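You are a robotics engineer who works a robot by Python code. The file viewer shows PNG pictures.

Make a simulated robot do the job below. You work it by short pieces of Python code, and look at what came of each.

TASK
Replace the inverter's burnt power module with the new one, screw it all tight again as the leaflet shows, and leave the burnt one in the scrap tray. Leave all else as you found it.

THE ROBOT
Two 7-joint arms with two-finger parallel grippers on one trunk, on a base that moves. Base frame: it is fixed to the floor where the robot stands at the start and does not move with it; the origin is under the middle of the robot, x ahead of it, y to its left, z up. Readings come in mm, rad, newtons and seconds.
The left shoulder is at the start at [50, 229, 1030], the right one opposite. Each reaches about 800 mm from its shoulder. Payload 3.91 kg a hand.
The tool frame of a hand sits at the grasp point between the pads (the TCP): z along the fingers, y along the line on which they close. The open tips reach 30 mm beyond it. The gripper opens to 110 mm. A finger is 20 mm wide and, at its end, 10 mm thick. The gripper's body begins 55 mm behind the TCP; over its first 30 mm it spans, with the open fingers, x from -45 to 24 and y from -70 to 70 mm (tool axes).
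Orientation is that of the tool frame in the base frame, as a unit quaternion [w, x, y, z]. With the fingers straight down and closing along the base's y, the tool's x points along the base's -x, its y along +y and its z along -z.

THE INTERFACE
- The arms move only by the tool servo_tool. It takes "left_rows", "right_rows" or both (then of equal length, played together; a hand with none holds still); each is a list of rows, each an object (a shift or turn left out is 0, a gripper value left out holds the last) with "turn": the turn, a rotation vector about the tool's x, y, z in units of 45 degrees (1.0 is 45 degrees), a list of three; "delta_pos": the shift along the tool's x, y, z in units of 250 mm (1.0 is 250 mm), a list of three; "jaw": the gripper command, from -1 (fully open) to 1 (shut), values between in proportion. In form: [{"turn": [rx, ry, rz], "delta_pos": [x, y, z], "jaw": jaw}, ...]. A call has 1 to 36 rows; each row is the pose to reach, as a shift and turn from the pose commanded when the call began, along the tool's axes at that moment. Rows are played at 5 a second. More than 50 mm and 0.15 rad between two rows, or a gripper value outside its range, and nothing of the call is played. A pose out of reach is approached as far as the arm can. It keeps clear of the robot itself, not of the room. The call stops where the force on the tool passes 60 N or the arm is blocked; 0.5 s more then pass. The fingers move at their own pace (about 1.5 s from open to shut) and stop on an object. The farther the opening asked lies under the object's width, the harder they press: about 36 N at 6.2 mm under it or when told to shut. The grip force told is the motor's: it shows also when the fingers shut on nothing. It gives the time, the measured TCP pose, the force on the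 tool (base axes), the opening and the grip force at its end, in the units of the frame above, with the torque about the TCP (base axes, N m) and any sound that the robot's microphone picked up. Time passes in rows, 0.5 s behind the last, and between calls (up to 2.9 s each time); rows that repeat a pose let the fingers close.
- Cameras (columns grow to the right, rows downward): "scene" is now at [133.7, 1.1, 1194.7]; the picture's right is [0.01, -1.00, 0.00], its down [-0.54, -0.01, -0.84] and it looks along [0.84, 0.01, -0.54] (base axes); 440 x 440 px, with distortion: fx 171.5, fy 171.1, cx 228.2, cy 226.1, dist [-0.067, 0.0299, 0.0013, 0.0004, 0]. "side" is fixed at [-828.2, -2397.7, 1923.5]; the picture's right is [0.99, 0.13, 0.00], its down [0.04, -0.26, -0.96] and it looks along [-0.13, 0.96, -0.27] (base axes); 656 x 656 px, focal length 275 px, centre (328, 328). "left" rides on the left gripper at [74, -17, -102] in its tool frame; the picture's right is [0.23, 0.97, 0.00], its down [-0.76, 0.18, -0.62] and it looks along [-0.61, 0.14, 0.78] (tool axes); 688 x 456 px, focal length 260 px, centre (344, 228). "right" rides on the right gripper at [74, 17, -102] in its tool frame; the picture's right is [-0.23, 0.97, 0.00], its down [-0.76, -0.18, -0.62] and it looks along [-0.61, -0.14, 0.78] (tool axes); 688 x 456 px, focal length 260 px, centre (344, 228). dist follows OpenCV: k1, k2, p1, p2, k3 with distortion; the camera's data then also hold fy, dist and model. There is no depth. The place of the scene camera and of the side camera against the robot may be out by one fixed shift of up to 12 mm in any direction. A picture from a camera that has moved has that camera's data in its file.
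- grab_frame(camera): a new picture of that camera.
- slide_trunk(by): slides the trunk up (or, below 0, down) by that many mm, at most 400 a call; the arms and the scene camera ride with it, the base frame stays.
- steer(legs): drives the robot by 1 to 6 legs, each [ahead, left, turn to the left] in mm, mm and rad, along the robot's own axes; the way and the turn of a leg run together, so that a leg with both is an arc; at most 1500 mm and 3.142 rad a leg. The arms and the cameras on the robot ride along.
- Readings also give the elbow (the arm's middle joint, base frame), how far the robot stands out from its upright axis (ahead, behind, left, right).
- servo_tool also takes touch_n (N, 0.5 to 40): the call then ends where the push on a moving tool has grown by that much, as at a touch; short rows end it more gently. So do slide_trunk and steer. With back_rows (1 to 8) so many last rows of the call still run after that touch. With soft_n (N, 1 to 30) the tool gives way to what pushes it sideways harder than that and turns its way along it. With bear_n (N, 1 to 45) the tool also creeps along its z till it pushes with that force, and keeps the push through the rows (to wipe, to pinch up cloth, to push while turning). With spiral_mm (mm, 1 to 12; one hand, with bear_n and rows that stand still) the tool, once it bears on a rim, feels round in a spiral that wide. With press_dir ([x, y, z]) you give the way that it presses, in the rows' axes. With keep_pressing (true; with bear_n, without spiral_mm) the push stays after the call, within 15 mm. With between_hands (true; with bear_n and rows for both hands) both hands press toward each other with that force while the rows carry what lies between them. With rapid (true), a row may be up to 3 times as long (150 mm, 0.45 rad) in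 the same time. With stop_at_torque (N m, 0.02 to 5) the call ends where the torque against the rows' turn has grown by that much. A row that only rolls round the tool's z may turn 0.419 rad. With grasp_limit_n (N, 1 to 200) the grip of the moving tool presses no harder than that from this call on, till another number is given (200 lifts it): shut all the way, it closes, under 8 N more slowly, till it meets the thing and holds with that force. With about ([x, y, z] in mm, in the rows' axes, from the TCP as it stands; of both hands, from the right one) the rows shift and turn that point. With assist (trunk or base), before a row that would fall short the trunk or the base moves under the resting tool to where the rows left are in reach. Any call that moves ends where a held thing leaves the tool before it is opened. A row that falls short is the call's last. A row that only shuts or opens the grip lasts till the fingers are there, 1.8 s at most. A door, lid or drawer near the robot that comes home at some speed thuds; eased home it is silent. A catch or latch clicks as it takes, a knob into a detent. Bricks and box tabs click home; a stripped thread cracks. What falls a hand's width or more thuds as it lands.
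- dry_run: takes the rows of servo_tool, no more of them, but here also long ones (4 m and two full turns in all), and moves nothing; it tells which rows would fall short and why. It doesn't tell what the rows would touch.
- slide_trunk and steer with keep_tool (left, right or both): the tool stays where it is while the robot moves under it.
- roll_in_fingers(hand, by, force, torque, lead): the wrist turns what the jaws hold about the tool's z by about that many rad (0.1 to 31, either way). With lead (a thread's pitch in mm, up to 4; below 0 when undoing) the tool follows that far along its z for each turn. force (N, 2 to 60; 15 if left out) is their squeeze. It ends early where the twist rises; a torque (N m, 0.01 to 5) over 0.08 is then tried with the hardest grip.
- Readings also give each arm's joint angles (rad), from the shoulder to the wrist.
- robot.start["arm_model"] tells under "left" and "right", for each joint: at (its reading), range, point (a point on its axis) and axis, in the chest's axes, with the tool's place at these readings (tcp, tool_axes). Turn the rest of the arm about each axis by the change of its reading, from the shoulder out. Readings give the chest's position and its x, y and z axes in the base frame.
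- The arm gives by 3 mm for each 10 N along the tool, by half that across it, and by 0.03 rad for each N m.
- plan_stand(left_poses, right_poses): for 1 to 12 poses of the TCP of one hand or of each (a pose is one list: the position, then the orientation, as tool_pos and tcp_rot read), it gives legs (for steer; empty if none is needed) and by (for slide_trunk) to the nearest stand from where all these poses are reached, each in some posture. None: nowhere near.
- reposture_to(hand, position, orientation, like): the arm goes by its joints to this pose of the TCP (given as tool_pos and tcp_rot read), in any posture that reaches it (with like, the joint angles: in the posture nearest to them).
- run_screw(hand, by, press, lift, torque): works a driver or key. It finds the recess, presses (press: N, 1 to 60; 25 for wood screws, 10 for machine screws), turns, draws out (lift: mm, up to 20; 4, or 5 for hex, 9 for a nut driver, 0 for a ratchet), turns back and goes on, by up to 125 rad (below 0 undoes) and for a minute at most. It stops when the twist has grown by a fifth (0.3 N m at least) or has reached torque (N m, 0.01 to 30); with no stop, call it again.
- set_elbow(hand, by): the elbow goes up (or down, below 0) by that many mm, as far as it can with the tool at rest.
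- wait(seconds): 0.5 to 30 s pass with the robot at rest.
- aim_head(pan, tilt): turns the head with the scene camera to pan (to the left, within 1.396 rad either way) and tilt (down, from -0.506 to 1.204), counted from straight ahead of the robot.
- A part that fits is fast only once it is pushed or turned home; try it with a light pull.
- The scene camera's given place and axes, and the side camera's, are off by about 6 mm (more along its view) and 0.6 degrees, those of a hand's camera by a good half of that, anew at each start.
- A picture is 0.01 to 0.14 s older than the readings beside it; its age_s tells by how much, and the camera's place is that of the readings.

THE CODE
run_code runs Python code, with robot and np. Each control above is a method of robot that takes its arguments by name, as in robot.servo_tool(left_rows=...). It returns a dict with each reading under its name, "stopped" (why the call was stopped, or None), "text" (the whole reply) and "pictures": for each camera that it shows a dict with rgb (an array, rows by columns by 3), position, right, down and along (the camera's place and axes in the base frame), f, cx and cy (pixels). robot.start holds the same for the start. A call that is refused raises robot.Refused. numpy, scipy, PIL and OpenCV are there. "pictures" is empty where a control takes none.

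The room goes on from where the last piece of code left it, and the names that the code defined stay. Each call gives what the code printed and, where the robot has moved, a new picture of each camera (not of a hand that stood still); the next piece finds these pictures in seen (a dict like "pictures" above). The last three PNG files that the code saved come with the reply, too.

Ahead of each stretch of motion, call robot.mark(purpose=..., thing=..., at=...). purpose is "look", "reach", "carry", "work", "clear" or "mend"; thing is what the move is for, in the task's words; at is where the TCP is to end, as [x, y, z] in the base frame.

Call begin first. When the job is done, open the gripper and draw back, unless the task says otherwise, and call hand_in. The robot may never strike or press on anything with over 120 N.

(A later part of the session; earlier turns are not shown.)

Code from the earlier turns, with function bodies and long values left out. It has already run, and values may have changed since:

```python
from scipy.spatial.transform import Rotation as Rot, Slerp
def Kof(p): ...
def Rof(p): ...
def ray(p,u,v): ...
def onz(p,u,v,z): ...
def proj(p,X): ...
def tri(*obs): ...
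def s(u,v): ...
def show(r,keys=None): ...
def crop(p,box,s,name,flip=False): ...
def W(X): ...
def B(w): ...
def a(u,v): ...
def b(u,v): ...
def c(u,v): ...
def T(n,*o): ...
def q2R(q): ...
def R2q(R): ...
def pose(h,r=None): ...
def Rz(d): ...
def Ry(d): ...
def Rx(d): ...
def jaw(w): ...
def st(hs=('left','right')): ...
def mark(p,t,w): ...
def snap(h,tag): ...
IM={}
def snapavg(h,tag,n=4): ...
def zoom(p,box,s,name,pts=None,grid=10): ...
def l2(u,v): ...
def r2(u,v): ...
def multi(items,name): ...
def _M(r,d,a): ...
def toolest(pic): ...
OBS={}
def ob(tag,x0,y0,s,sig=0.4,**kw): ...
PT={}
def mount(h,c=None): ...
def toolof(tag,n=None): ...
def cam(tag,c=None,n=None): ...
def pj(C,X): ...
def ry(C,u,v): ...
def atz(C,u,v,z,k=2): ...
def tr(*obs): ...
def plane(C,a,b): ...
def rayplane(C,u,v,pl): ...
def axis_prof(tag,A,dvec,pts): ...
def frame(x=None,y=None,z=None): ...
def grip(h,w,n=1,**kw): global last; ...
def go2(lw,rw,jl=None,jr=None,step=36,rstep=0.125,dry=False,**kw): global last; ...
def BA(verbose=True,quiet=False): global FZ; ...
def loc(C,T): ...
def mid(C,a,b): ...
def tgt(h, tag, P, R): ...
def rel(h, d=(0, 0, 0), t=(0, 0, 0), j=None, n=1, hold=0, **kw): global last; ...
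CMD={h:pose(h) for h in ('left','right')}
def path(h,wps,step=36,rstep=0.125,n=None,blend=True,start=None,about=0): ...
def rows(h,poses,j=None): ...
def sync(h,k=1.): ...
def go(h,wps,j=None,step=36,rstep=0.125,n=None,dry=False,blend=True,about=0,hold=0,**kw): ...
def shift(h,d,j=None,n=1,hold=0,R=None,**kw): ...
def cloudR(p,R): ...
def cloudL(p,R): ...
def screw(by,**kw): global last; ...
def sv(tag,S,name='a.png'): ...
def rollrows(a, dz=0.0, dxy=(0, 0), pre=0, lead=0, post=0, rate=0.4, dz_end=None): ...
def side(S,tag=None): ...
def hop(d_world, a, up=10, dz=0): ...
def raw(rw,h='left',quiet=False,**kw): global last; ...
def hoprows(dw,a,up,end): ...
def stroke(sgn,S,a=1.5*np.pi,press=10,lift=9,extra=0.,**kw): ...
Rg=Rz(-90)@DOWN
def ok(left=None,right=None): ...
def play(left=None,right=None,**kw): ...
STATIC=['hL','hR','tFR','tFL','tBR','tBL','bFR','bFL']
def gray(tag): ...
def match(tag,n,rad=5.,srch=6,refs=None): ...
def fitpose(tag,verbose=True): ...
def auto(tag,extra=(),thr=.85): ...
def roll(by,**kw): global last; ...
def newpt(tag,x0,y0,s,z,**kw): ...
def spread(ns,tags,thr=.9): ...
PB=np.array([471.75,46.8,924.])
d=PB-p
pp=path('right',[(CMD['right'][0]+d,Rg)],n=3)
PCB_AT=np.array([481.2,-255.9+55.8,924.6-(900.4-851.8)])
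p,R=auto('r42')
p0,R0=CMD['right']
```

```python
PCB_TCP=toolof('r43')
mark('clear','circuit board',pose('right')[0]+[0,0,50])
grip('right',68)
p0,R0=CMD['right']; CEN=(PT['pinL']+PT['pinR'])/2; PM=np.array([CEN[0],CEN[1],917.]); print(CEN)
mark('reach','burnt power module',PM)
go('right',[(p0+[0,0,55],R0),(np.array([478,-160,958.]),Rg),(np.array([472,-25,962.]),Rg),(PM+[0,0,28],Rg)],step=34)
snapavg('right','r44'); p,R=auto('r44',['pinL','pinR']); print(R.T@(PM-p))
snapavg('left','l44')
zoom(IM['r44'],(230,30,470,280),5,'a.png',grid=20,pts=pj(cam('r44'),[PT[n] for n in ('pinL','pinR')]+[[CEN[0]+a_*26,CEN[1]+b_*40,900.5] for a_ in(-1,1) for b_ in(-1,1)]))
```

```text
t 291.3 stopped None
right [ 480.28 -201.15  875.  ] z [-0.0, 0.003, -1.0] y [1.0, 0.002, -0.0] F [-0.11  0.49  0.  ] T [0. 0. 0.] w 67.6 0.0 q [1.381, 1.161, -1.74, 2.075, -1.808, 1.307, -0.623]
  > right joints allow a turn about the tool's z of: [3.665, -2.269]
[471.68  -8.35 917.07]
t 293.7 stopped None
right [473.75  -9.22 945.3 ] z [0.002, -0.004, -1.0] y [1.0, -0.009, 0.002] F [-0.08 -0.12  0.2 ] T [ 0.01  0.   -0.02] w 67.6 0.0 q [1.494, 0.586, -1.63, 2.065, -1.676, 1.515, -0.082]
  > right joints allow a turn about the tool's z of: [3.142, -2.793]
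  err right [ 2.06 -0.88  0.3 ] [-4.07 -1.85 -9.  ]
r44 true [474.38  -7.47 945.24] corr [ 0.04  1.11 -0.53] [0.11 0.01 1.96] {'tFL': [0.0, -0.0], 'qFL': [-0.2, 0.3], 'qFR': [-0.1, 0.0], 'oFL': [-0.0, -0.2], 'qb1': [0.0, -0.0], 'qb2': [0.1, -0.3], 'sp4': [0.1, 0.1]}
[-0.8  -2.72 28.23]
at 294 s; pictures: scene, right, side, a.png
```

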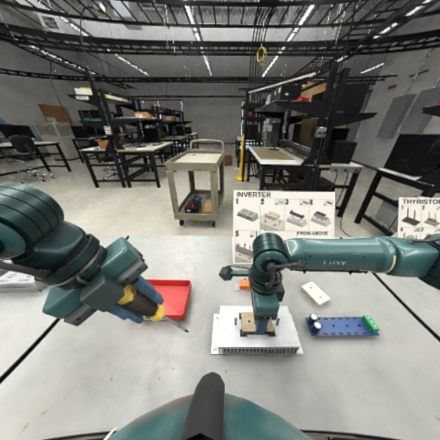

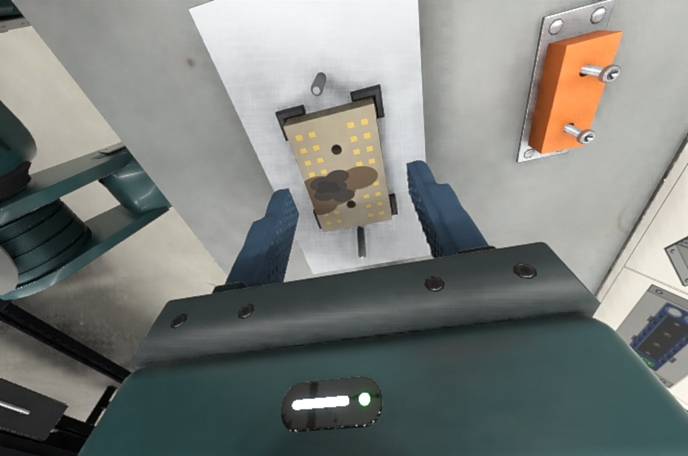

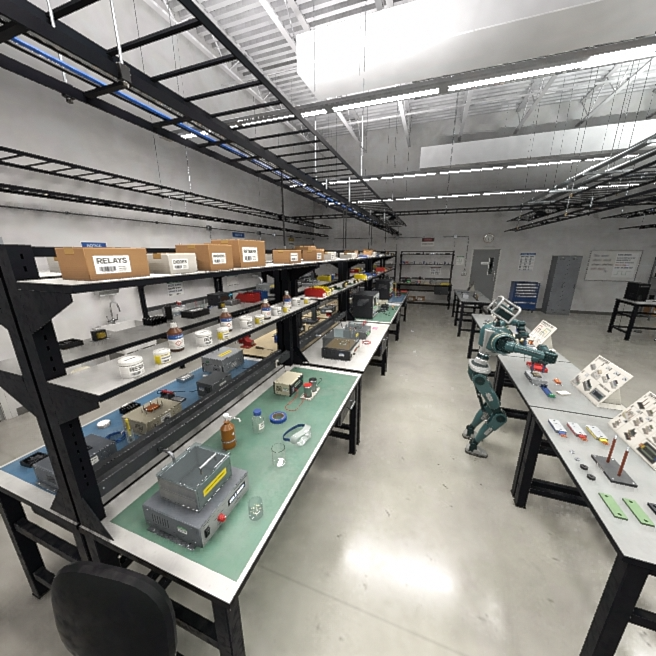

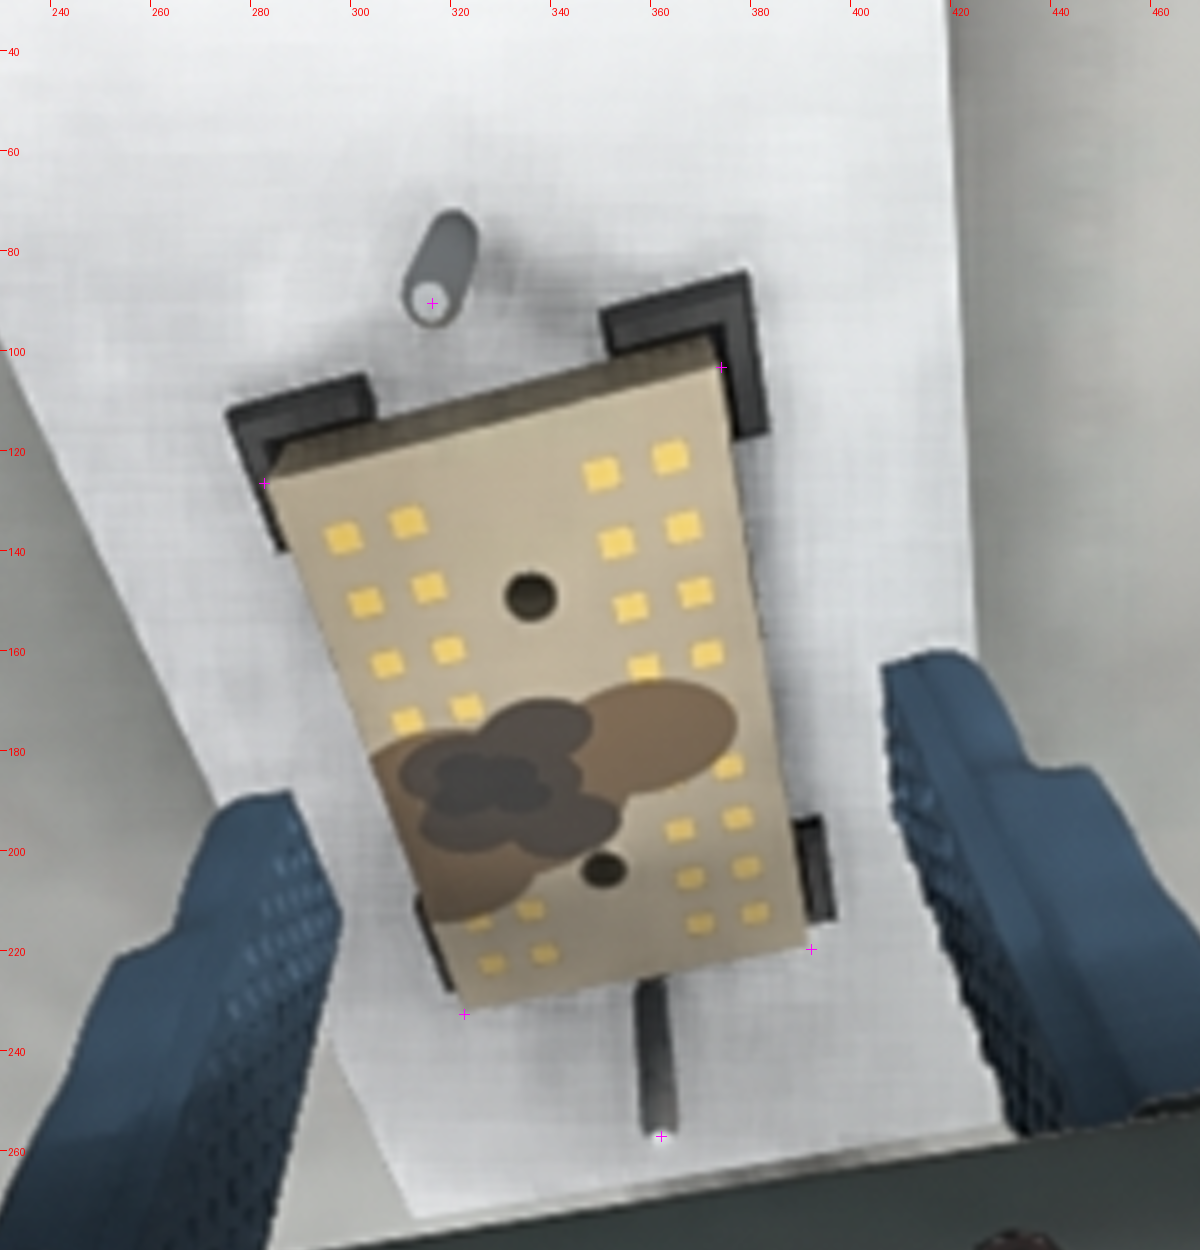

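```python
newpt('r44',230,30,5,888,kb1=(748,271),kf1=(224,411))
ob('r44',230,30,5,pinL=(429,301))
d=PM-p; print(d)
Rg2=Rot.from_rotvec([0,0,.004]).as_matrix()@Rg
pp=path('right',[(CMD['right'][0]+d+[0.5,0,0],Rg2)],n=4); pp+=[pp[-1]]
play(right=pp,jr=[68,68,68,64,0],grasp_limit_n=25)
snapavg('right','r45'); p,R=auto('r45',['pinL','pinR']); print(R.T@(PM-p)); MOD_SEAT=(p,R)
zoom(IM['l3'],(295,65,450,200),7,'a.png',grid=10)
for px in [(322,80),(437,108),(405,186),(309,166)]: print(atz('l3',*px,868))
```

```text
[ -2.69  -0.87 -28.24]
t 295.8 stopped None
right [472.44  -9.81 919.2 ] z [0.0, -0.003, -1.0] y [1.0, 0.001, 0.0] F [-0.48 -0.62 -0.1 ] T [-0.02 -0.05 -0.04] w 51.1 23.4 q [1.443, 0.586, -1.67, 2.059, -1.744, 1.473, -0.089]
  > right joints allow a turn about the tool's z of: [3.142, -2.793]
  err right [ 2.95 -0.59  2.44] [-2.81 -0.3  -3.01]
r45 true [472.16  -8.69 917.98] corr [ 0.36  0.54 -0.63] [ 0.46 -0.36  1.97] {'qFL': [0.1, -0.1], 'qFR': [-0.2, 0.2], 'oFL': [-0.2, -0.0], 'qb1': [-0.2, -0.1], 'qb2': [0.2, -0.2], 'sp4': [0.3, 0.0], 'kb1': [-0.0, 0.1], 'kf1': [-0.2, -0.0], 'pinL': [0.1, 0.1]}
[ 0.35 -0.47  0.98]
[500.84 192.91 868.  ]
[497.36 368.63 868.  ]
[634.02 371.72 868.  ]
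[635.45 194.83 868.  ]
at 296 s; pictures: scene, right, side, a.png
```

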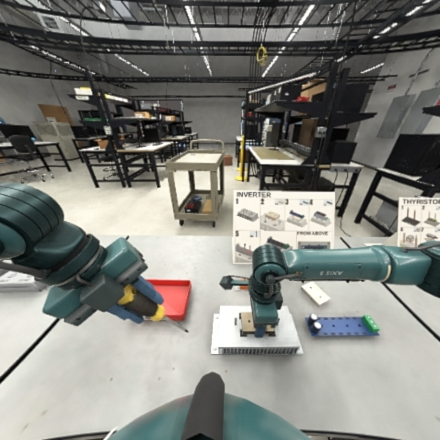

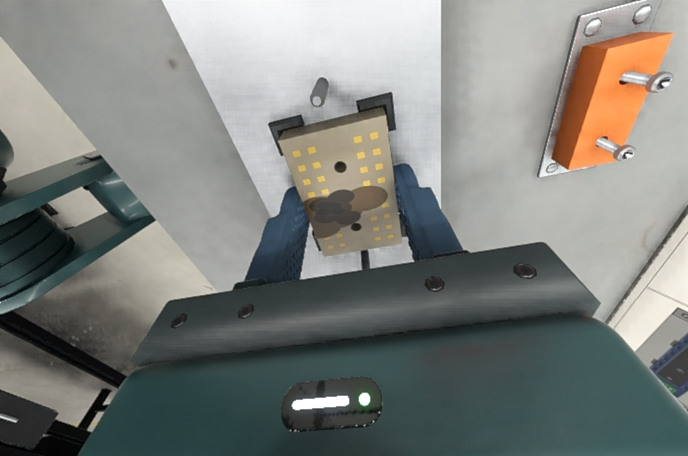

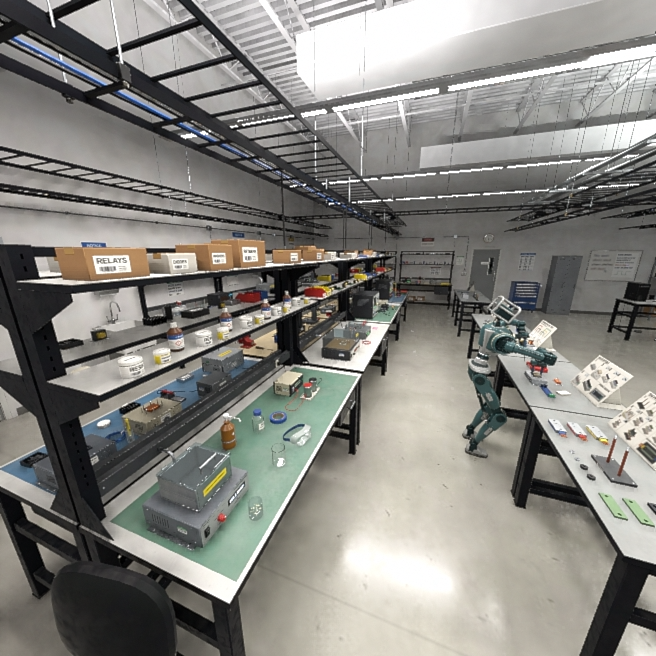

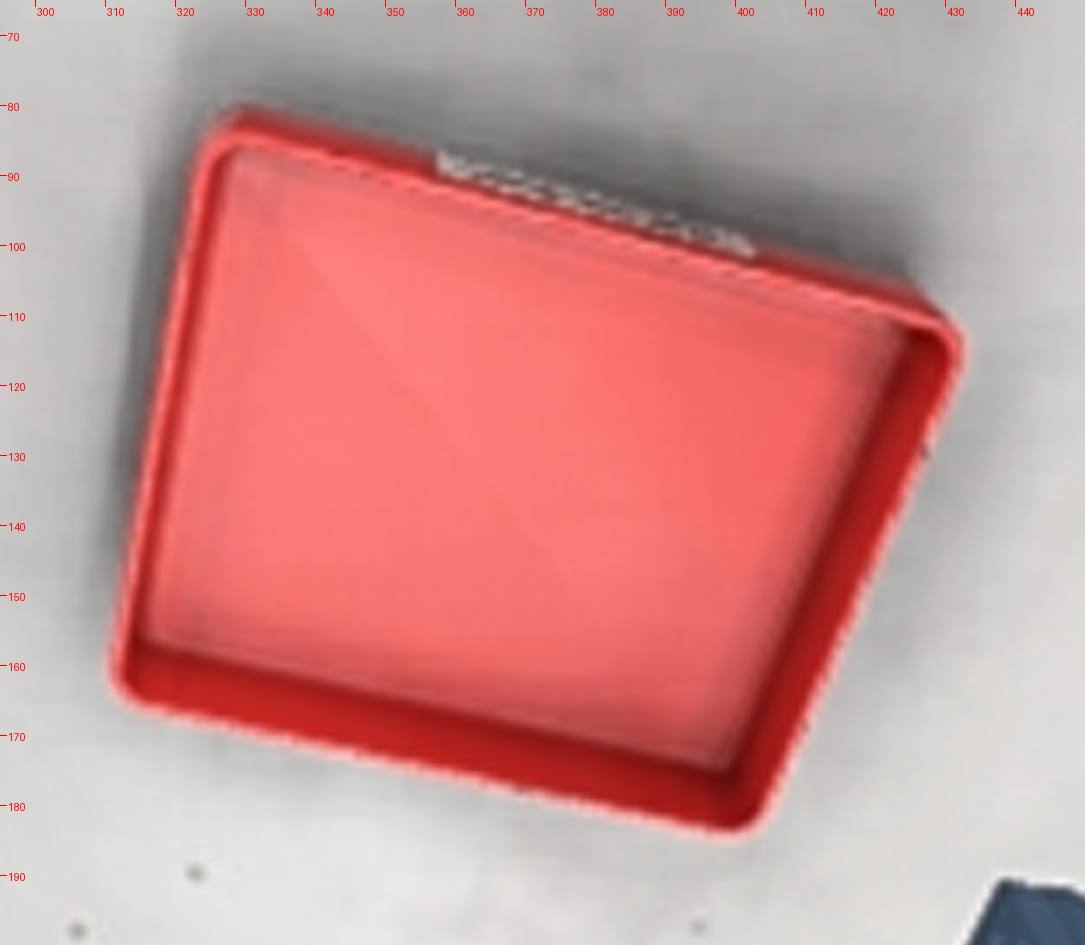

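```python
p0,R0=CMD['right']; TRAY=np.array([566,252,876.])
mark('carry','burnt power module',TRAY)
pp=path('right',[(p0+[0,0,16],R0)],n=4,blend=False)[:-1]
pp+=path('right',[(p0+[0,0,48],R0),(np.array([555,60,972.]),Rg),(TRAY+[0,-8,75],Rg),(TRAY+[0,0,35],Rg),(TRAY+[0,0,10],Rg)],start=pp[-1],step=32)
play(right=pp)
snapavg('right','r46')
```

```text
t 299.8 stopped None
right [569.82 251.12 886.3 ] z [-0.002, -0.006, -1.0] y [1.0, -0.006, -0.002] F [-0.23 -0.36 -0.7 ] T [ 0.   -0.01 -0.01] w 51.1 23.2 q [1.382, -0.394, -1.681, 0.75, -1.662, 1.424, -0.405]
  > right joints allow a turn about the tool's z of: [3.316, -2.443]
  err right [ 3.82 -0.88  0.3 ] [-5.92  2.21 -6.19]
at 300 s; pictures: scene, right, side
```

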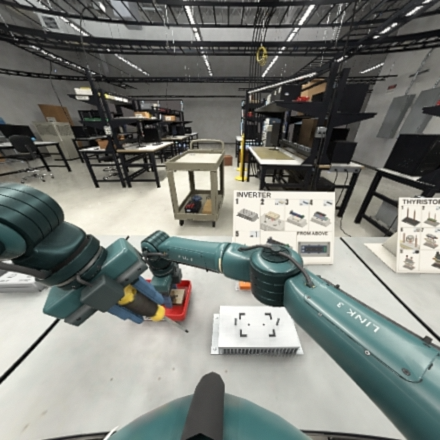

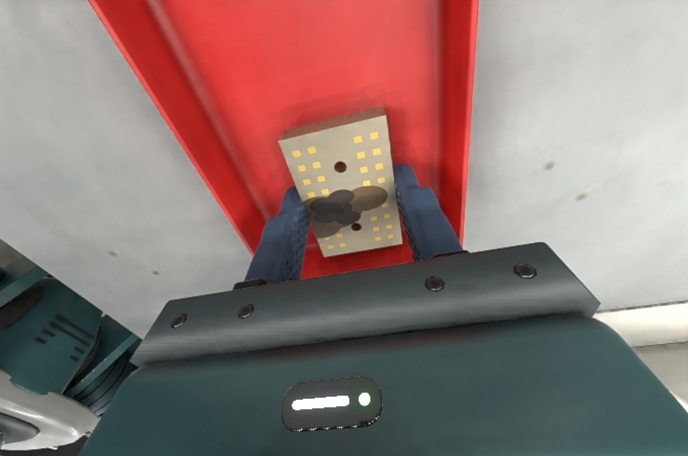

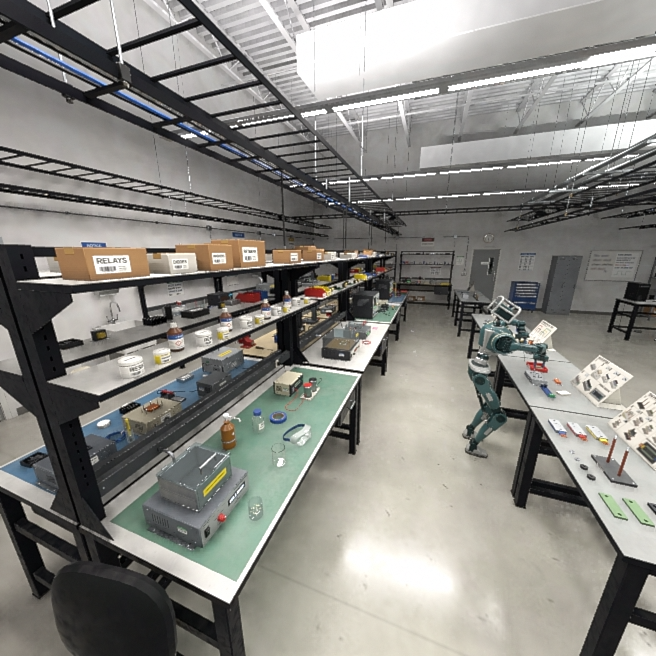

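```python
shift('right',[0,0,-16],n=6,touch_n=3)
mark('clear','burnt power module',pose('right')[0]+[0,0,60])
grip('right',68)
MC=(PT['mh1']+PT['mh2'])/2; ax=PT['m4']-PT['m1']+PT['m3']-PT['m2']; ang=np.degrees(np.arctan2(ax[1],ax[0])); print(MC,ang,np.degrees(np.arctan2(*(PT['mh2']-PT['mh1'])[[1,0]])))
Rm_=Rz(ang-90)@Rg; PN=np.array([MC[0],MC[1],873.3]); p0,R0=CMD['right']
mark('reach','new power module',PN)
go('right',[(p0+[0,0,65],Rg),(np.array([565,170,965.]),Rg),(np.array([585,-200,955.]),Rm_),(PN+[0,0,32],Rm_)],step=38)
snapavg('right','r47'); p,R=auto('r47',['mh1','mh2','m1','m2','m3','m4']); print(R.T@(PN-p))
zoom(IM['r47'],(230,60,470,280),5,'a.png',grid=20,pts=pj(cam('r47'),[PT[n] for n in ['mh1','mh2','m1','m2','m3','m4']]))
```

```text
t 301.4 stopped stopped in row 5 (right hand): the force on the tool changed by as much as was asked; the commanded pose now lies on the row's line, as far along as the tool got
right [570.71 250.29 877.6 ] z [-0.001, -0.002, -1.0] y [1.0, -0.008, -0.001] F [ 0.75 -0.15  0.1 ] T [ 0.07 -0.05  0.01] w 51.1 23.3 q [1.365, -0.403, -1.691, 0.723, -1.667, 1.407, -0.421]
  > right joints allow a turn about the tool's z of: [3.316, -2.443]
  > stopped in row 5 (right hand): the force on the tool changed by as much as was asked; the commanded pose now lies on the row's line, as far along as the tool got
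  err right [ 4.71 -1.71  7.6 ] [-1.56  1.26 -7.75]
t 301.9 stopped None
right [570.83 250.21 877.5 ] z [-0.001, -0.002, -1.0] y [1.0, -0.008, -0.001] F [-0.22  0.06 -0.2 ] T [-0.02 -0.02 -0.03] w 68.4 0.0 q [1.365, -0.401, -1.691, 0.724, -1.667, 1.407, -0.421]
  > right joints allow a turn about the tool's z of: [3.316, -2.443]
[ 595.02 -231.01  854.99] 24.47935104033789 24.52876418621299
t 305.9 stopped None
right [ 593.74 -227.87  905.  ] z [0.002, 0.001, -1.0] y [0.421, -0.907, 0.0] F [-0.45  0.21 -0.6 ] T [0.04 0.03 0.01] w 68.4 0.1 q [1.407, 0.972, -1.602, 1.62, -1.672, 1.407, 0.222]
  > right joints allow a turn about the tool's z of: [2.793, -3.142]
  err right [-1.28  3.14 -0.3 ] [ 0.63 -1.9   7.17]
r47 true [ 595.52 -228.78  905.7 ] corr [ 0.97 -0.67  0.63] [ 0.91 -0.18  1.22] {'tBR': [0.0, 1.0], 'mh1': [-0.0, -0.2], 'mh2': [0.2, -0.1], 'm1': [-0.1, -0.2], 'm2': [0.1, -0.2], 'm3': [0.3, -0.1], 'm4': [-0.5, 0.3]}
[-1.49  1.83 32.39]
at 306 s; pictures: scene, right, side, a.png
```

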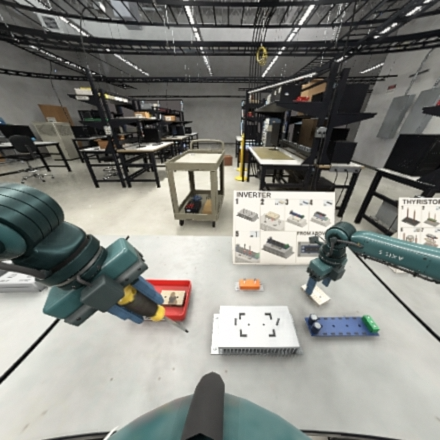

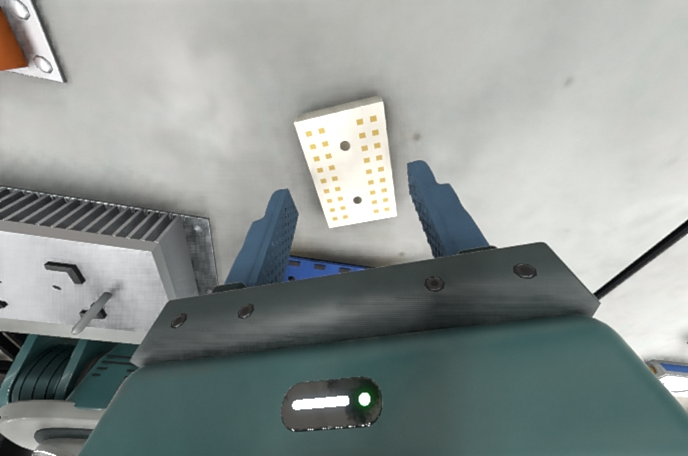

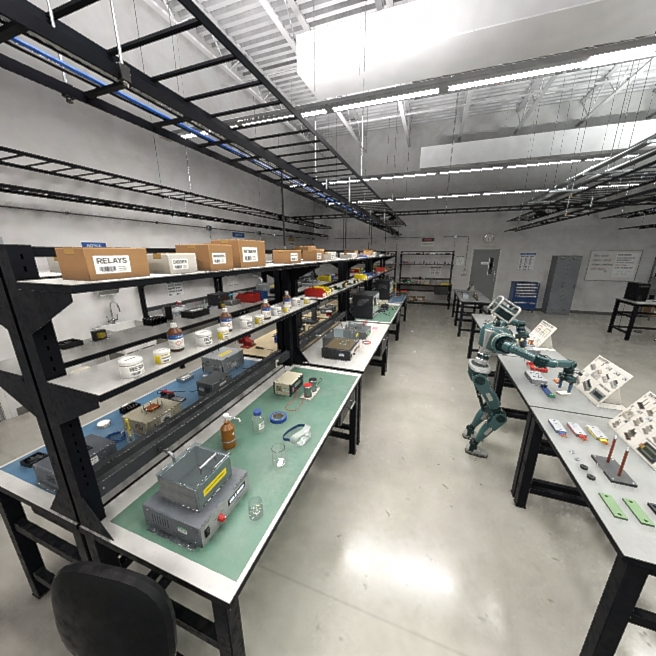

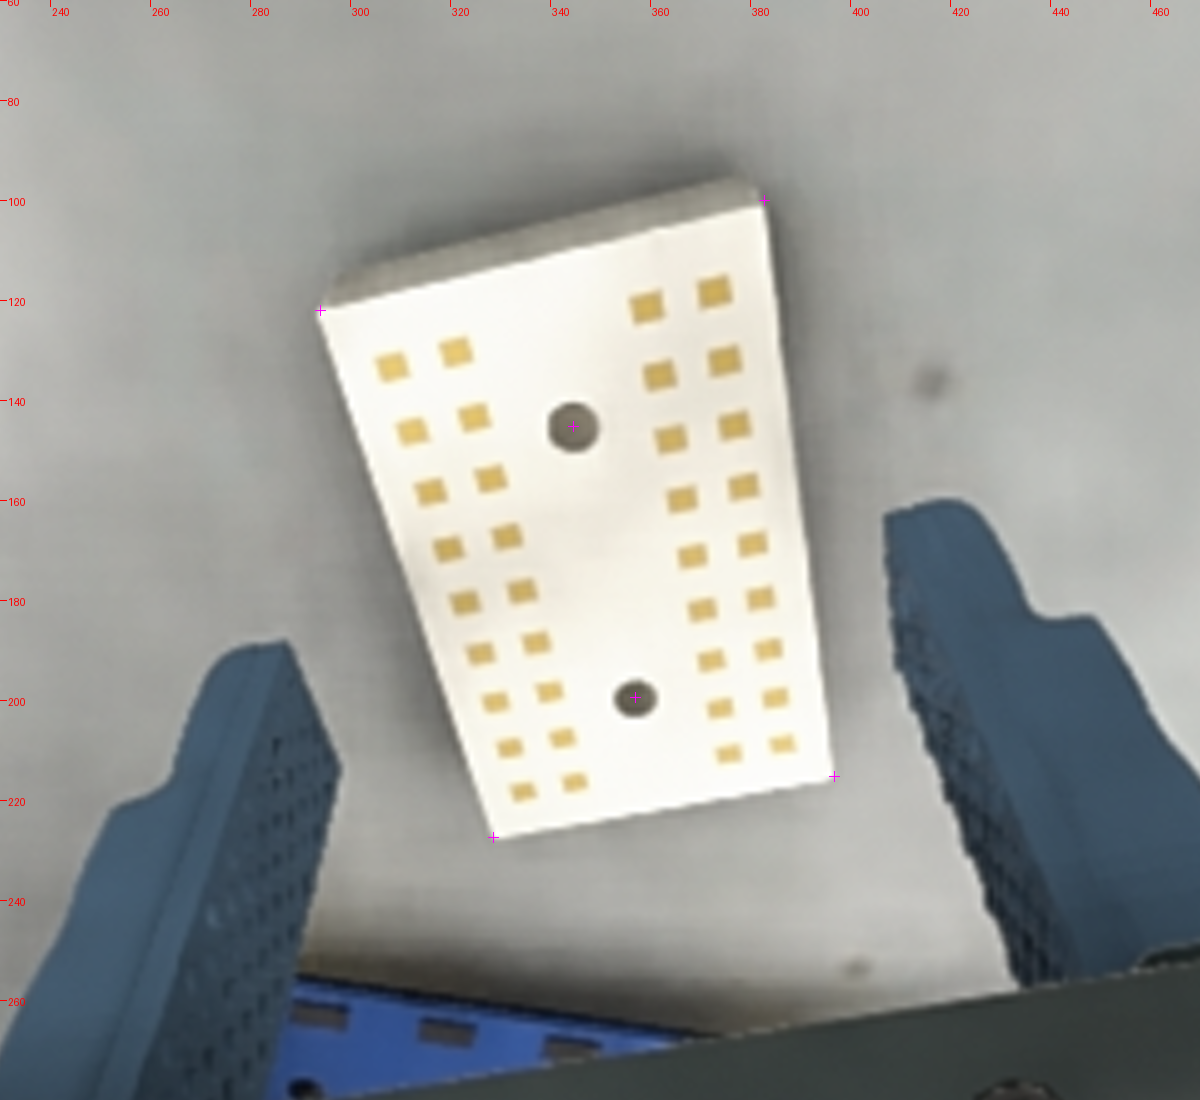

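```python
d=PN-p
pp=path('right',[(CMD['right'][0]+d,Rot.from_rotvec([0,0,-.004]).as_matrix()@Rm_)],n=4); pp+=[pp[-1]]
play(right=pp,jr=[68,68,68,64,0],grasp_limit_n=25)
snapavg('right','r48')
multi([(IM['r45'],(265,95,415,265),4.5,None),(IM['r48'],(265,95,415,265),4.5,None)],'a.png')
def blob(tag,u,v,r=8,dark=True):
    g=gray(tag); 
    for it in range(3):
        x0,y0=int(round(u)),int(round(v)); w=g[y0-r:y0+r+1,x0-r:x0+r+1]; yy,xx=np.mgrid[-r:r+1,-r:r+1]
        m=xx**2+yy**2<=r*r; ring=np.median(w[m&(xx**2+yy**2>(r-1.5)**2)]); a=((ring-w) if dark else (w-ring))*m
        a=np.clip(a/a.max()-.25,0,.4); u,v=x0+(a*xx).sum()/a.sum(),y0+(a*yy).sum()/a.sum()
    return u,v
def inhand(tag,pxs,z): return np.array([atz(mount('right'),*blob(tag,*px),z) for px in pxs])
print(inhand('r45',[(340,166.5),(356,226)],17.5)); print(inhand('r48',[(340,166.5),(356,226)],17.5))
```

```text
t 308.0 stopped None
right [ 592.86 -230.92  872.4 ] z [0.0, 0.0, -1.0] y [0.415, -0.91, 0.0] F [-1.03 -0.43 -0.5 ] T [-0.01 -0.01 -0.03] w 51.2 22.7 q [1.375, 0.955, -1.658, 1.585, -1.691, 1.326, 0.218]
  > right joints allow a turn about the tool's z of: [2.793, -3.142]
  err right [-1.65  2.32 -0.5 ] [0.   0.   5.21]
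[[ 20.64  -0.11  17.5 ]
 [-18.42  -0.24  17.5 ]]
[[ 19.83  -0.14  17.5 ]
 [-20.16  -0.17  17.5 ]]
at 308 s; pictures: scene, right, side, a.png
```

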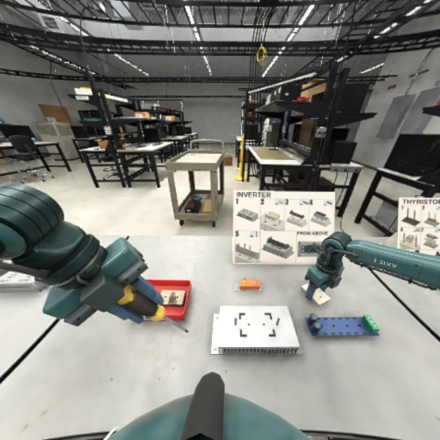

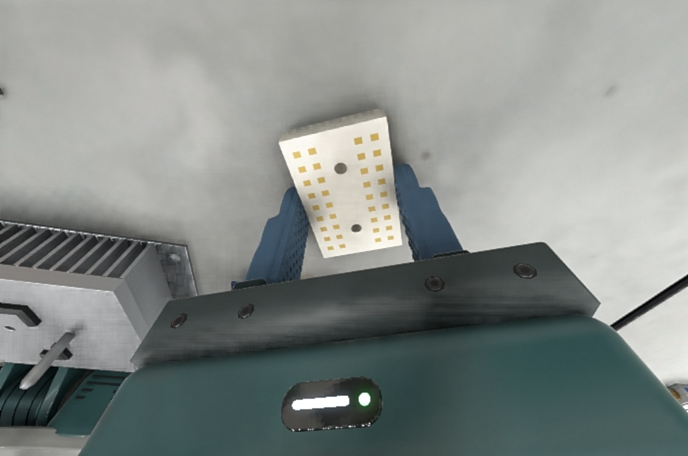

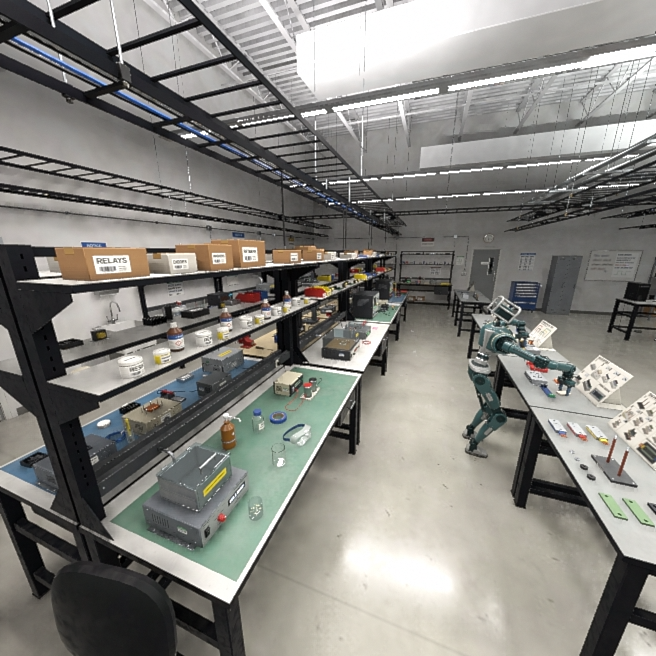

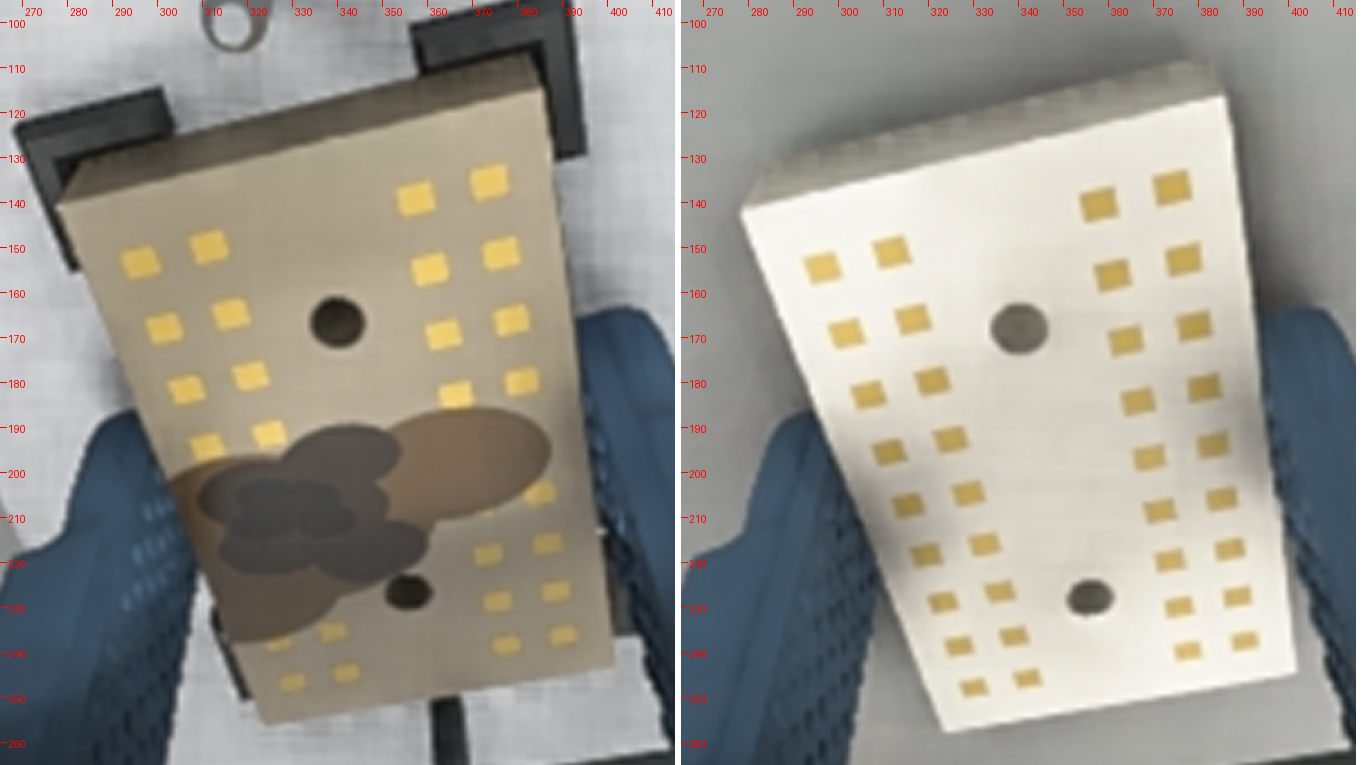

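```python
print(PT['kb1'],PT['kf1'])
p0,R0=CMD['right']; sync('right',.5); p0,R0=CMD['right']
SEAT=np.array([471.85,-8.2,918.])
mark('carry','new power module',SEAT)
go('right',[(p0+[0,0,50],R0),(np.array([560,-160,962.]),Rz(-40)@Rg),(np.array([478,-18,966.]),Rg),(SEAT+[0,0,38],Rg),(SEAT+[0,0,12],Rg)],step=32)
snapavg('right','r49'); p,R=auto('r49',['pinL','pinR']); print(R.T@(SEAT-p),Rot.from_matrix(R@Rg.T).as_rotvec()*1000)
snapavg('left','l49')
zoom(IM['r49'],(250,60,430,280),5,'a.png',grid=20)
zoom(IM['l49'],(370,105,470,205),8,'b.png')
```

```text
[502.87  37.63 888.  ] [440.48  37.53 888.  ]
t 311.4 stopped None
right [471.9   -7.78 929.6 ] z [0.0, -0.003, -1.0] y [1.0, -0.001, 0.0] F [-0.02  0.1  -1.2 ] T [-0.01 -0.    0.  ] w 51.2 23.4 q [1.473, 0.586, -1.656, 2.068, -1.712, 1.489, -0.08]
  > right joints allow a turn about the tool's z of: [3.142, -2.793]
  err right [ 0.05  0.42 -0.4 ] [-2.81 -0.3  -0.57]
r49 true [472.22  -7.53 930.19] corr [0.39 0.4  0.6 ] [ 0.73 -0.69  1.61] {'qFL': [0.1, -0.3], 'qFR': [-0.1, 0.0], 'oFL': [0.1, 0.0], 'qb1': [-0.2, 0.1], 'qb2': [0.1, -0.2], 'sp4': [0.1, 0.1], 'kb1': [-0.2, 0.2], 'kf1': [-0.1, -0.2], 'pinL': [0.2, 0.1]}
[-0.66 -0.4  12.19] [-0.67 -1.94  1.76]
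at 311 s; pictures: scene, right, side, a.png, b.png
```

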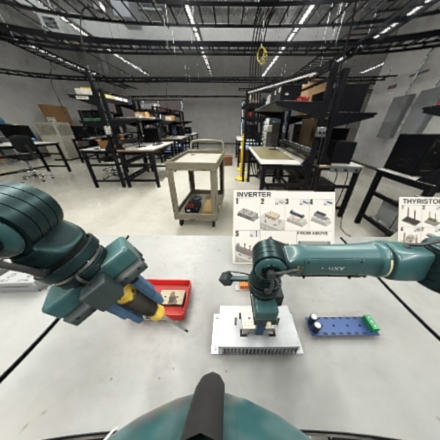

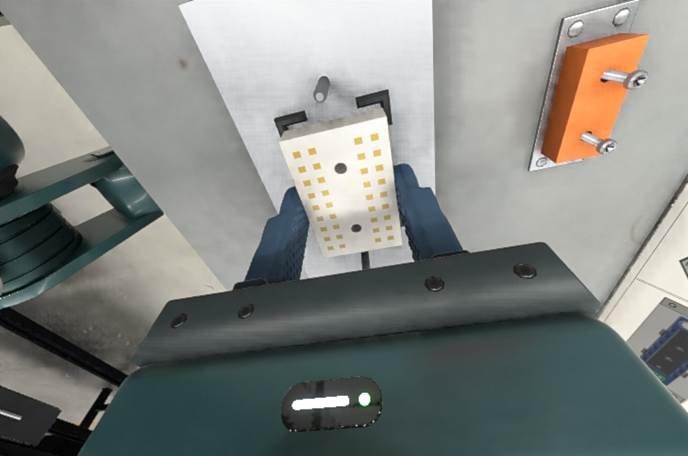

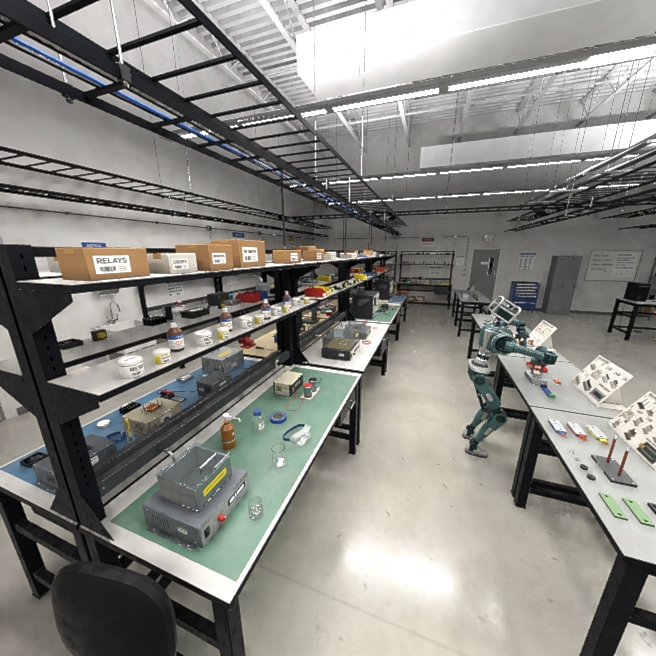

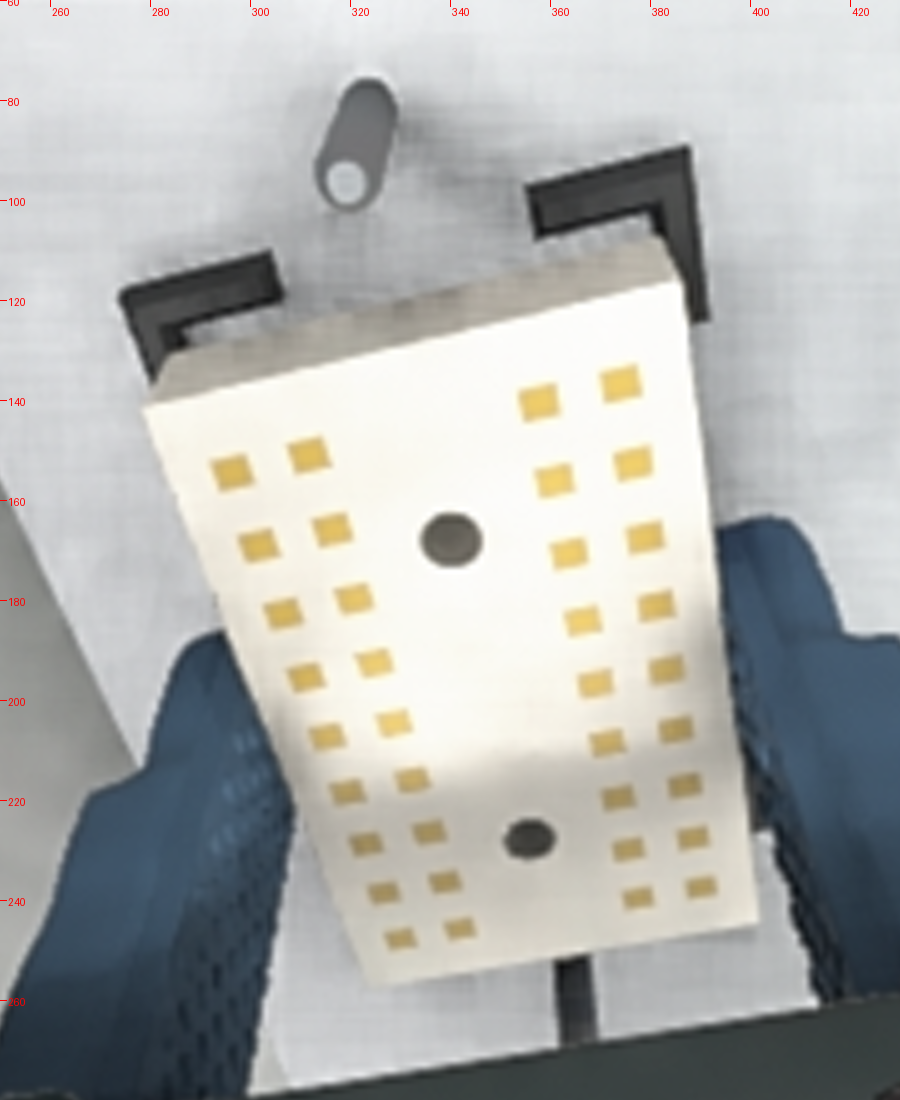

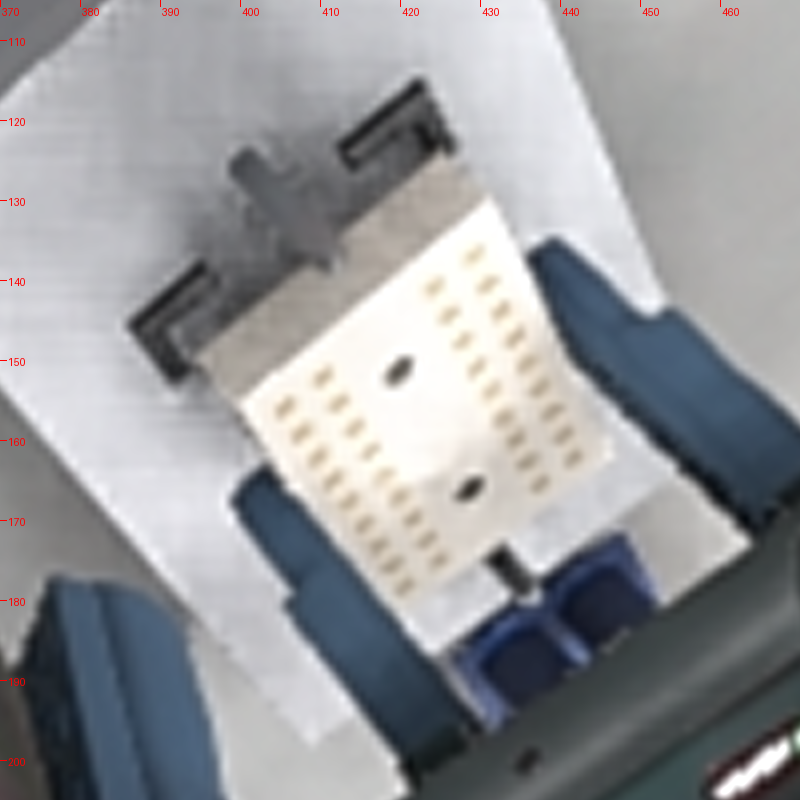

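```python
shift('right',[-0.3,-0.5,-17],n=8,touch_n=5)
snapavg('right','r50'); p,R=auto('r50',['pinL','pinR']); print(R.T@(SEAT-p),Rot.from_matrix(R@Rg.T).as_rotvec()*1000)
multi([(IM['r45'],(265,75,415,265),4.5,None),(IM['r50'],(265,75,415,265),4.5,None)],'a.png')
```

```text
t 313.1 stopped stopped in row 6 (right hand): the force on the tool changed by as much as was asked; the commanded pose now lies on the row's line, as far along as the tool got
right [473.4   -6.64 921.9 ] z [0.003, 0.0, -1.0] y [1.0, -0.001, 0.003] F [-1.29 -0.18  1.8 ] T [0.05 0.01 0.02] w 51.2 23.0 q [1.456, 0.583, -1.667, 2.059, -1.733, 1.477, -0.084]
  > right joints allow a turn about the tool's z of: [3.142, -2.793]
  > stopped in row 6 (right hand): the force on the tool changed by as much as was asked; the commanded pose now lies on the row's line, as far along as the tool got
  err right [1.85 2.06 8.9 ] [ 0.3  -2.81 -0.57]
r50 true [472.71  -7.31 921.41] corr [-0.44 -0.15 -0.25] [0.01 0.19 1.42] {'tFL': [0.1, -0.1], 'qFL': [0.1, -0.2], 'qFR': [-0.0, 0.1], 'oFL': [-0.1, -0.1], 'qb1': [-0.4, 0.1], 'qb2': [0.2, -0.3], 'sp4': [0.1, 0.0], 'kb1': [-0.2, 0.4], 'kf1': [-0.1, 0.3], 'pinL': [0.1, -0.1]}
[-0.89 -0.87  3.41] [ 0.45 -2.83  1.41]
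at 313 s; pictures: scene, right, side, a.png
```

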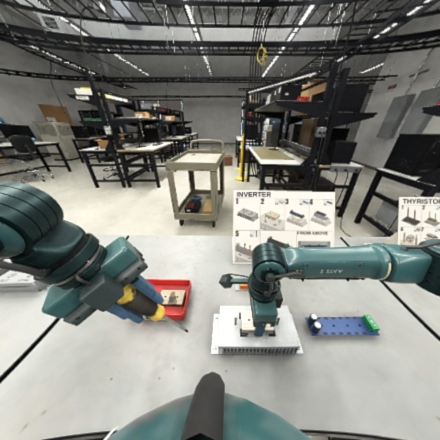

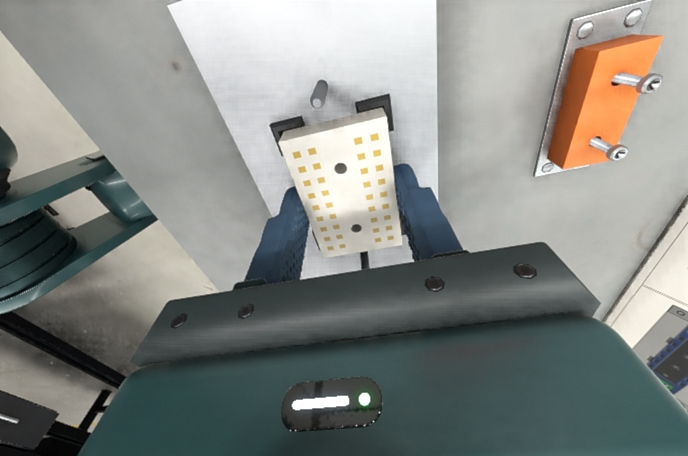

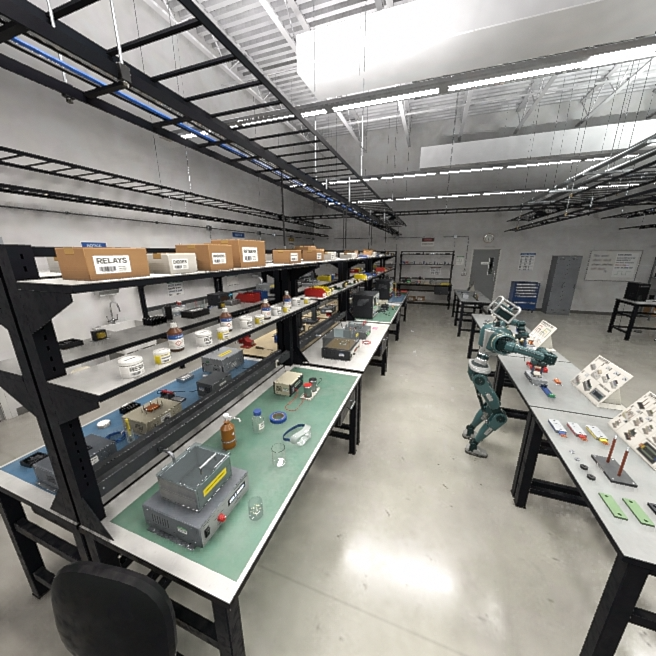

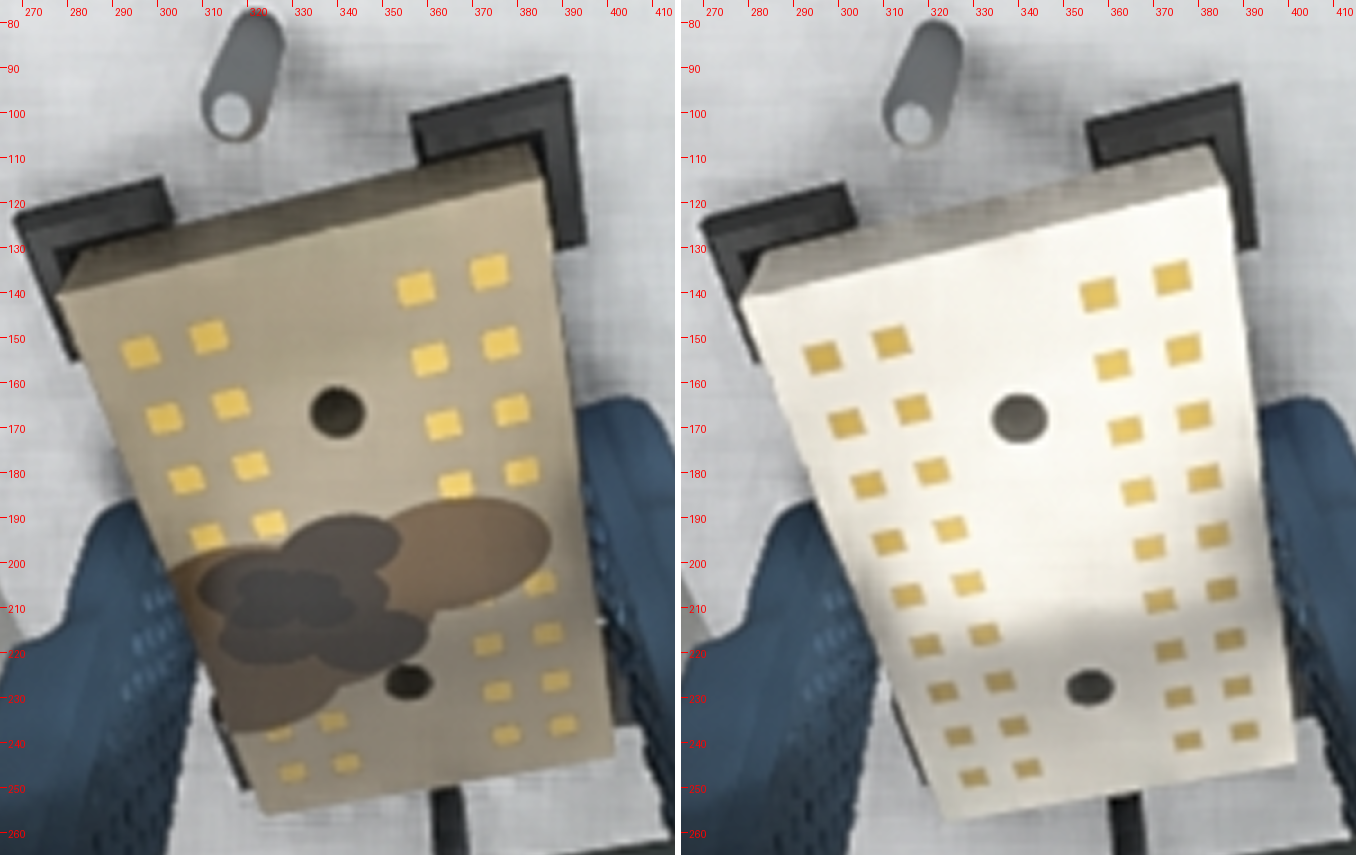

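```python
c0,Rc=CMD['right']
play(right=[(c0+[-1.2,-1.2,0.3],Rc)]+[(c0+[-1.2,-1.2,-z],Rc) for z in (1,2.5,4,5.5,7)],touch_n=6)
snapavg('right','r51'); p,R=auto('r51',['pinL','pinR']); print(R.T@(SEAT-p),Rot.from_matrix(R@Rg.T).as_rotvec()*1000)
multi([(IM['r45'],(265,75,415,265),4.5,None),(IM['r51'],(265,75,415,265),4.5,None)],'a.png')
```

```text
t 315.1 stopped stopped in row 6 (right hand): the force on the tool changed by as much as was asked; the commanded pose now lies on the row's line, as far along as the tool got
right [472.5   -8.67 917.2 ] z [0.0, 0.0, -1.0] y [1.0, -0.001, 0.0] F [ 0.81 -0.44  0.8 ] T [-0.02  0.04  0.08] w 51.2 23.5 q [1.449, 0.586, -1.672, 2.061, -1.744, 1.471, -0.084]
  > right joints allow a turn about the tool's z of: [3.142, -2.793]
  > stopped in row 6 (right hand): the force on the tool changed by as much as was asked; the commanded pose now lies on the row's line, as far along as the tool got
  err right [ 0.31 -0.83  2.3 ] [-0.3   2.81  0.  ]
r51 true [471.71  -8.39 917.37] corr [ 0.2  -0.14  0.2 ] [-0.05 -0.59  2.19] {'qFL': [0.3, -0.0], 'qFR': [-0.0, 0.1], 'oFL': [0.1, -0.1], 'qb1': [-0.3, -0.0], 'qb2': [-0.0, -0.1], 'sp4': [0.2, 0.1], 'kb1': [-0.1, 0.0], 'kf1': [-0.0, 0.0], 'pinL': [-0.0, 0.0]}
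[ 0.19  0.14 -0.63] [ 0.44 -2.57  1.19]
at 315 s; pictures: scene, right, side, a.png
```

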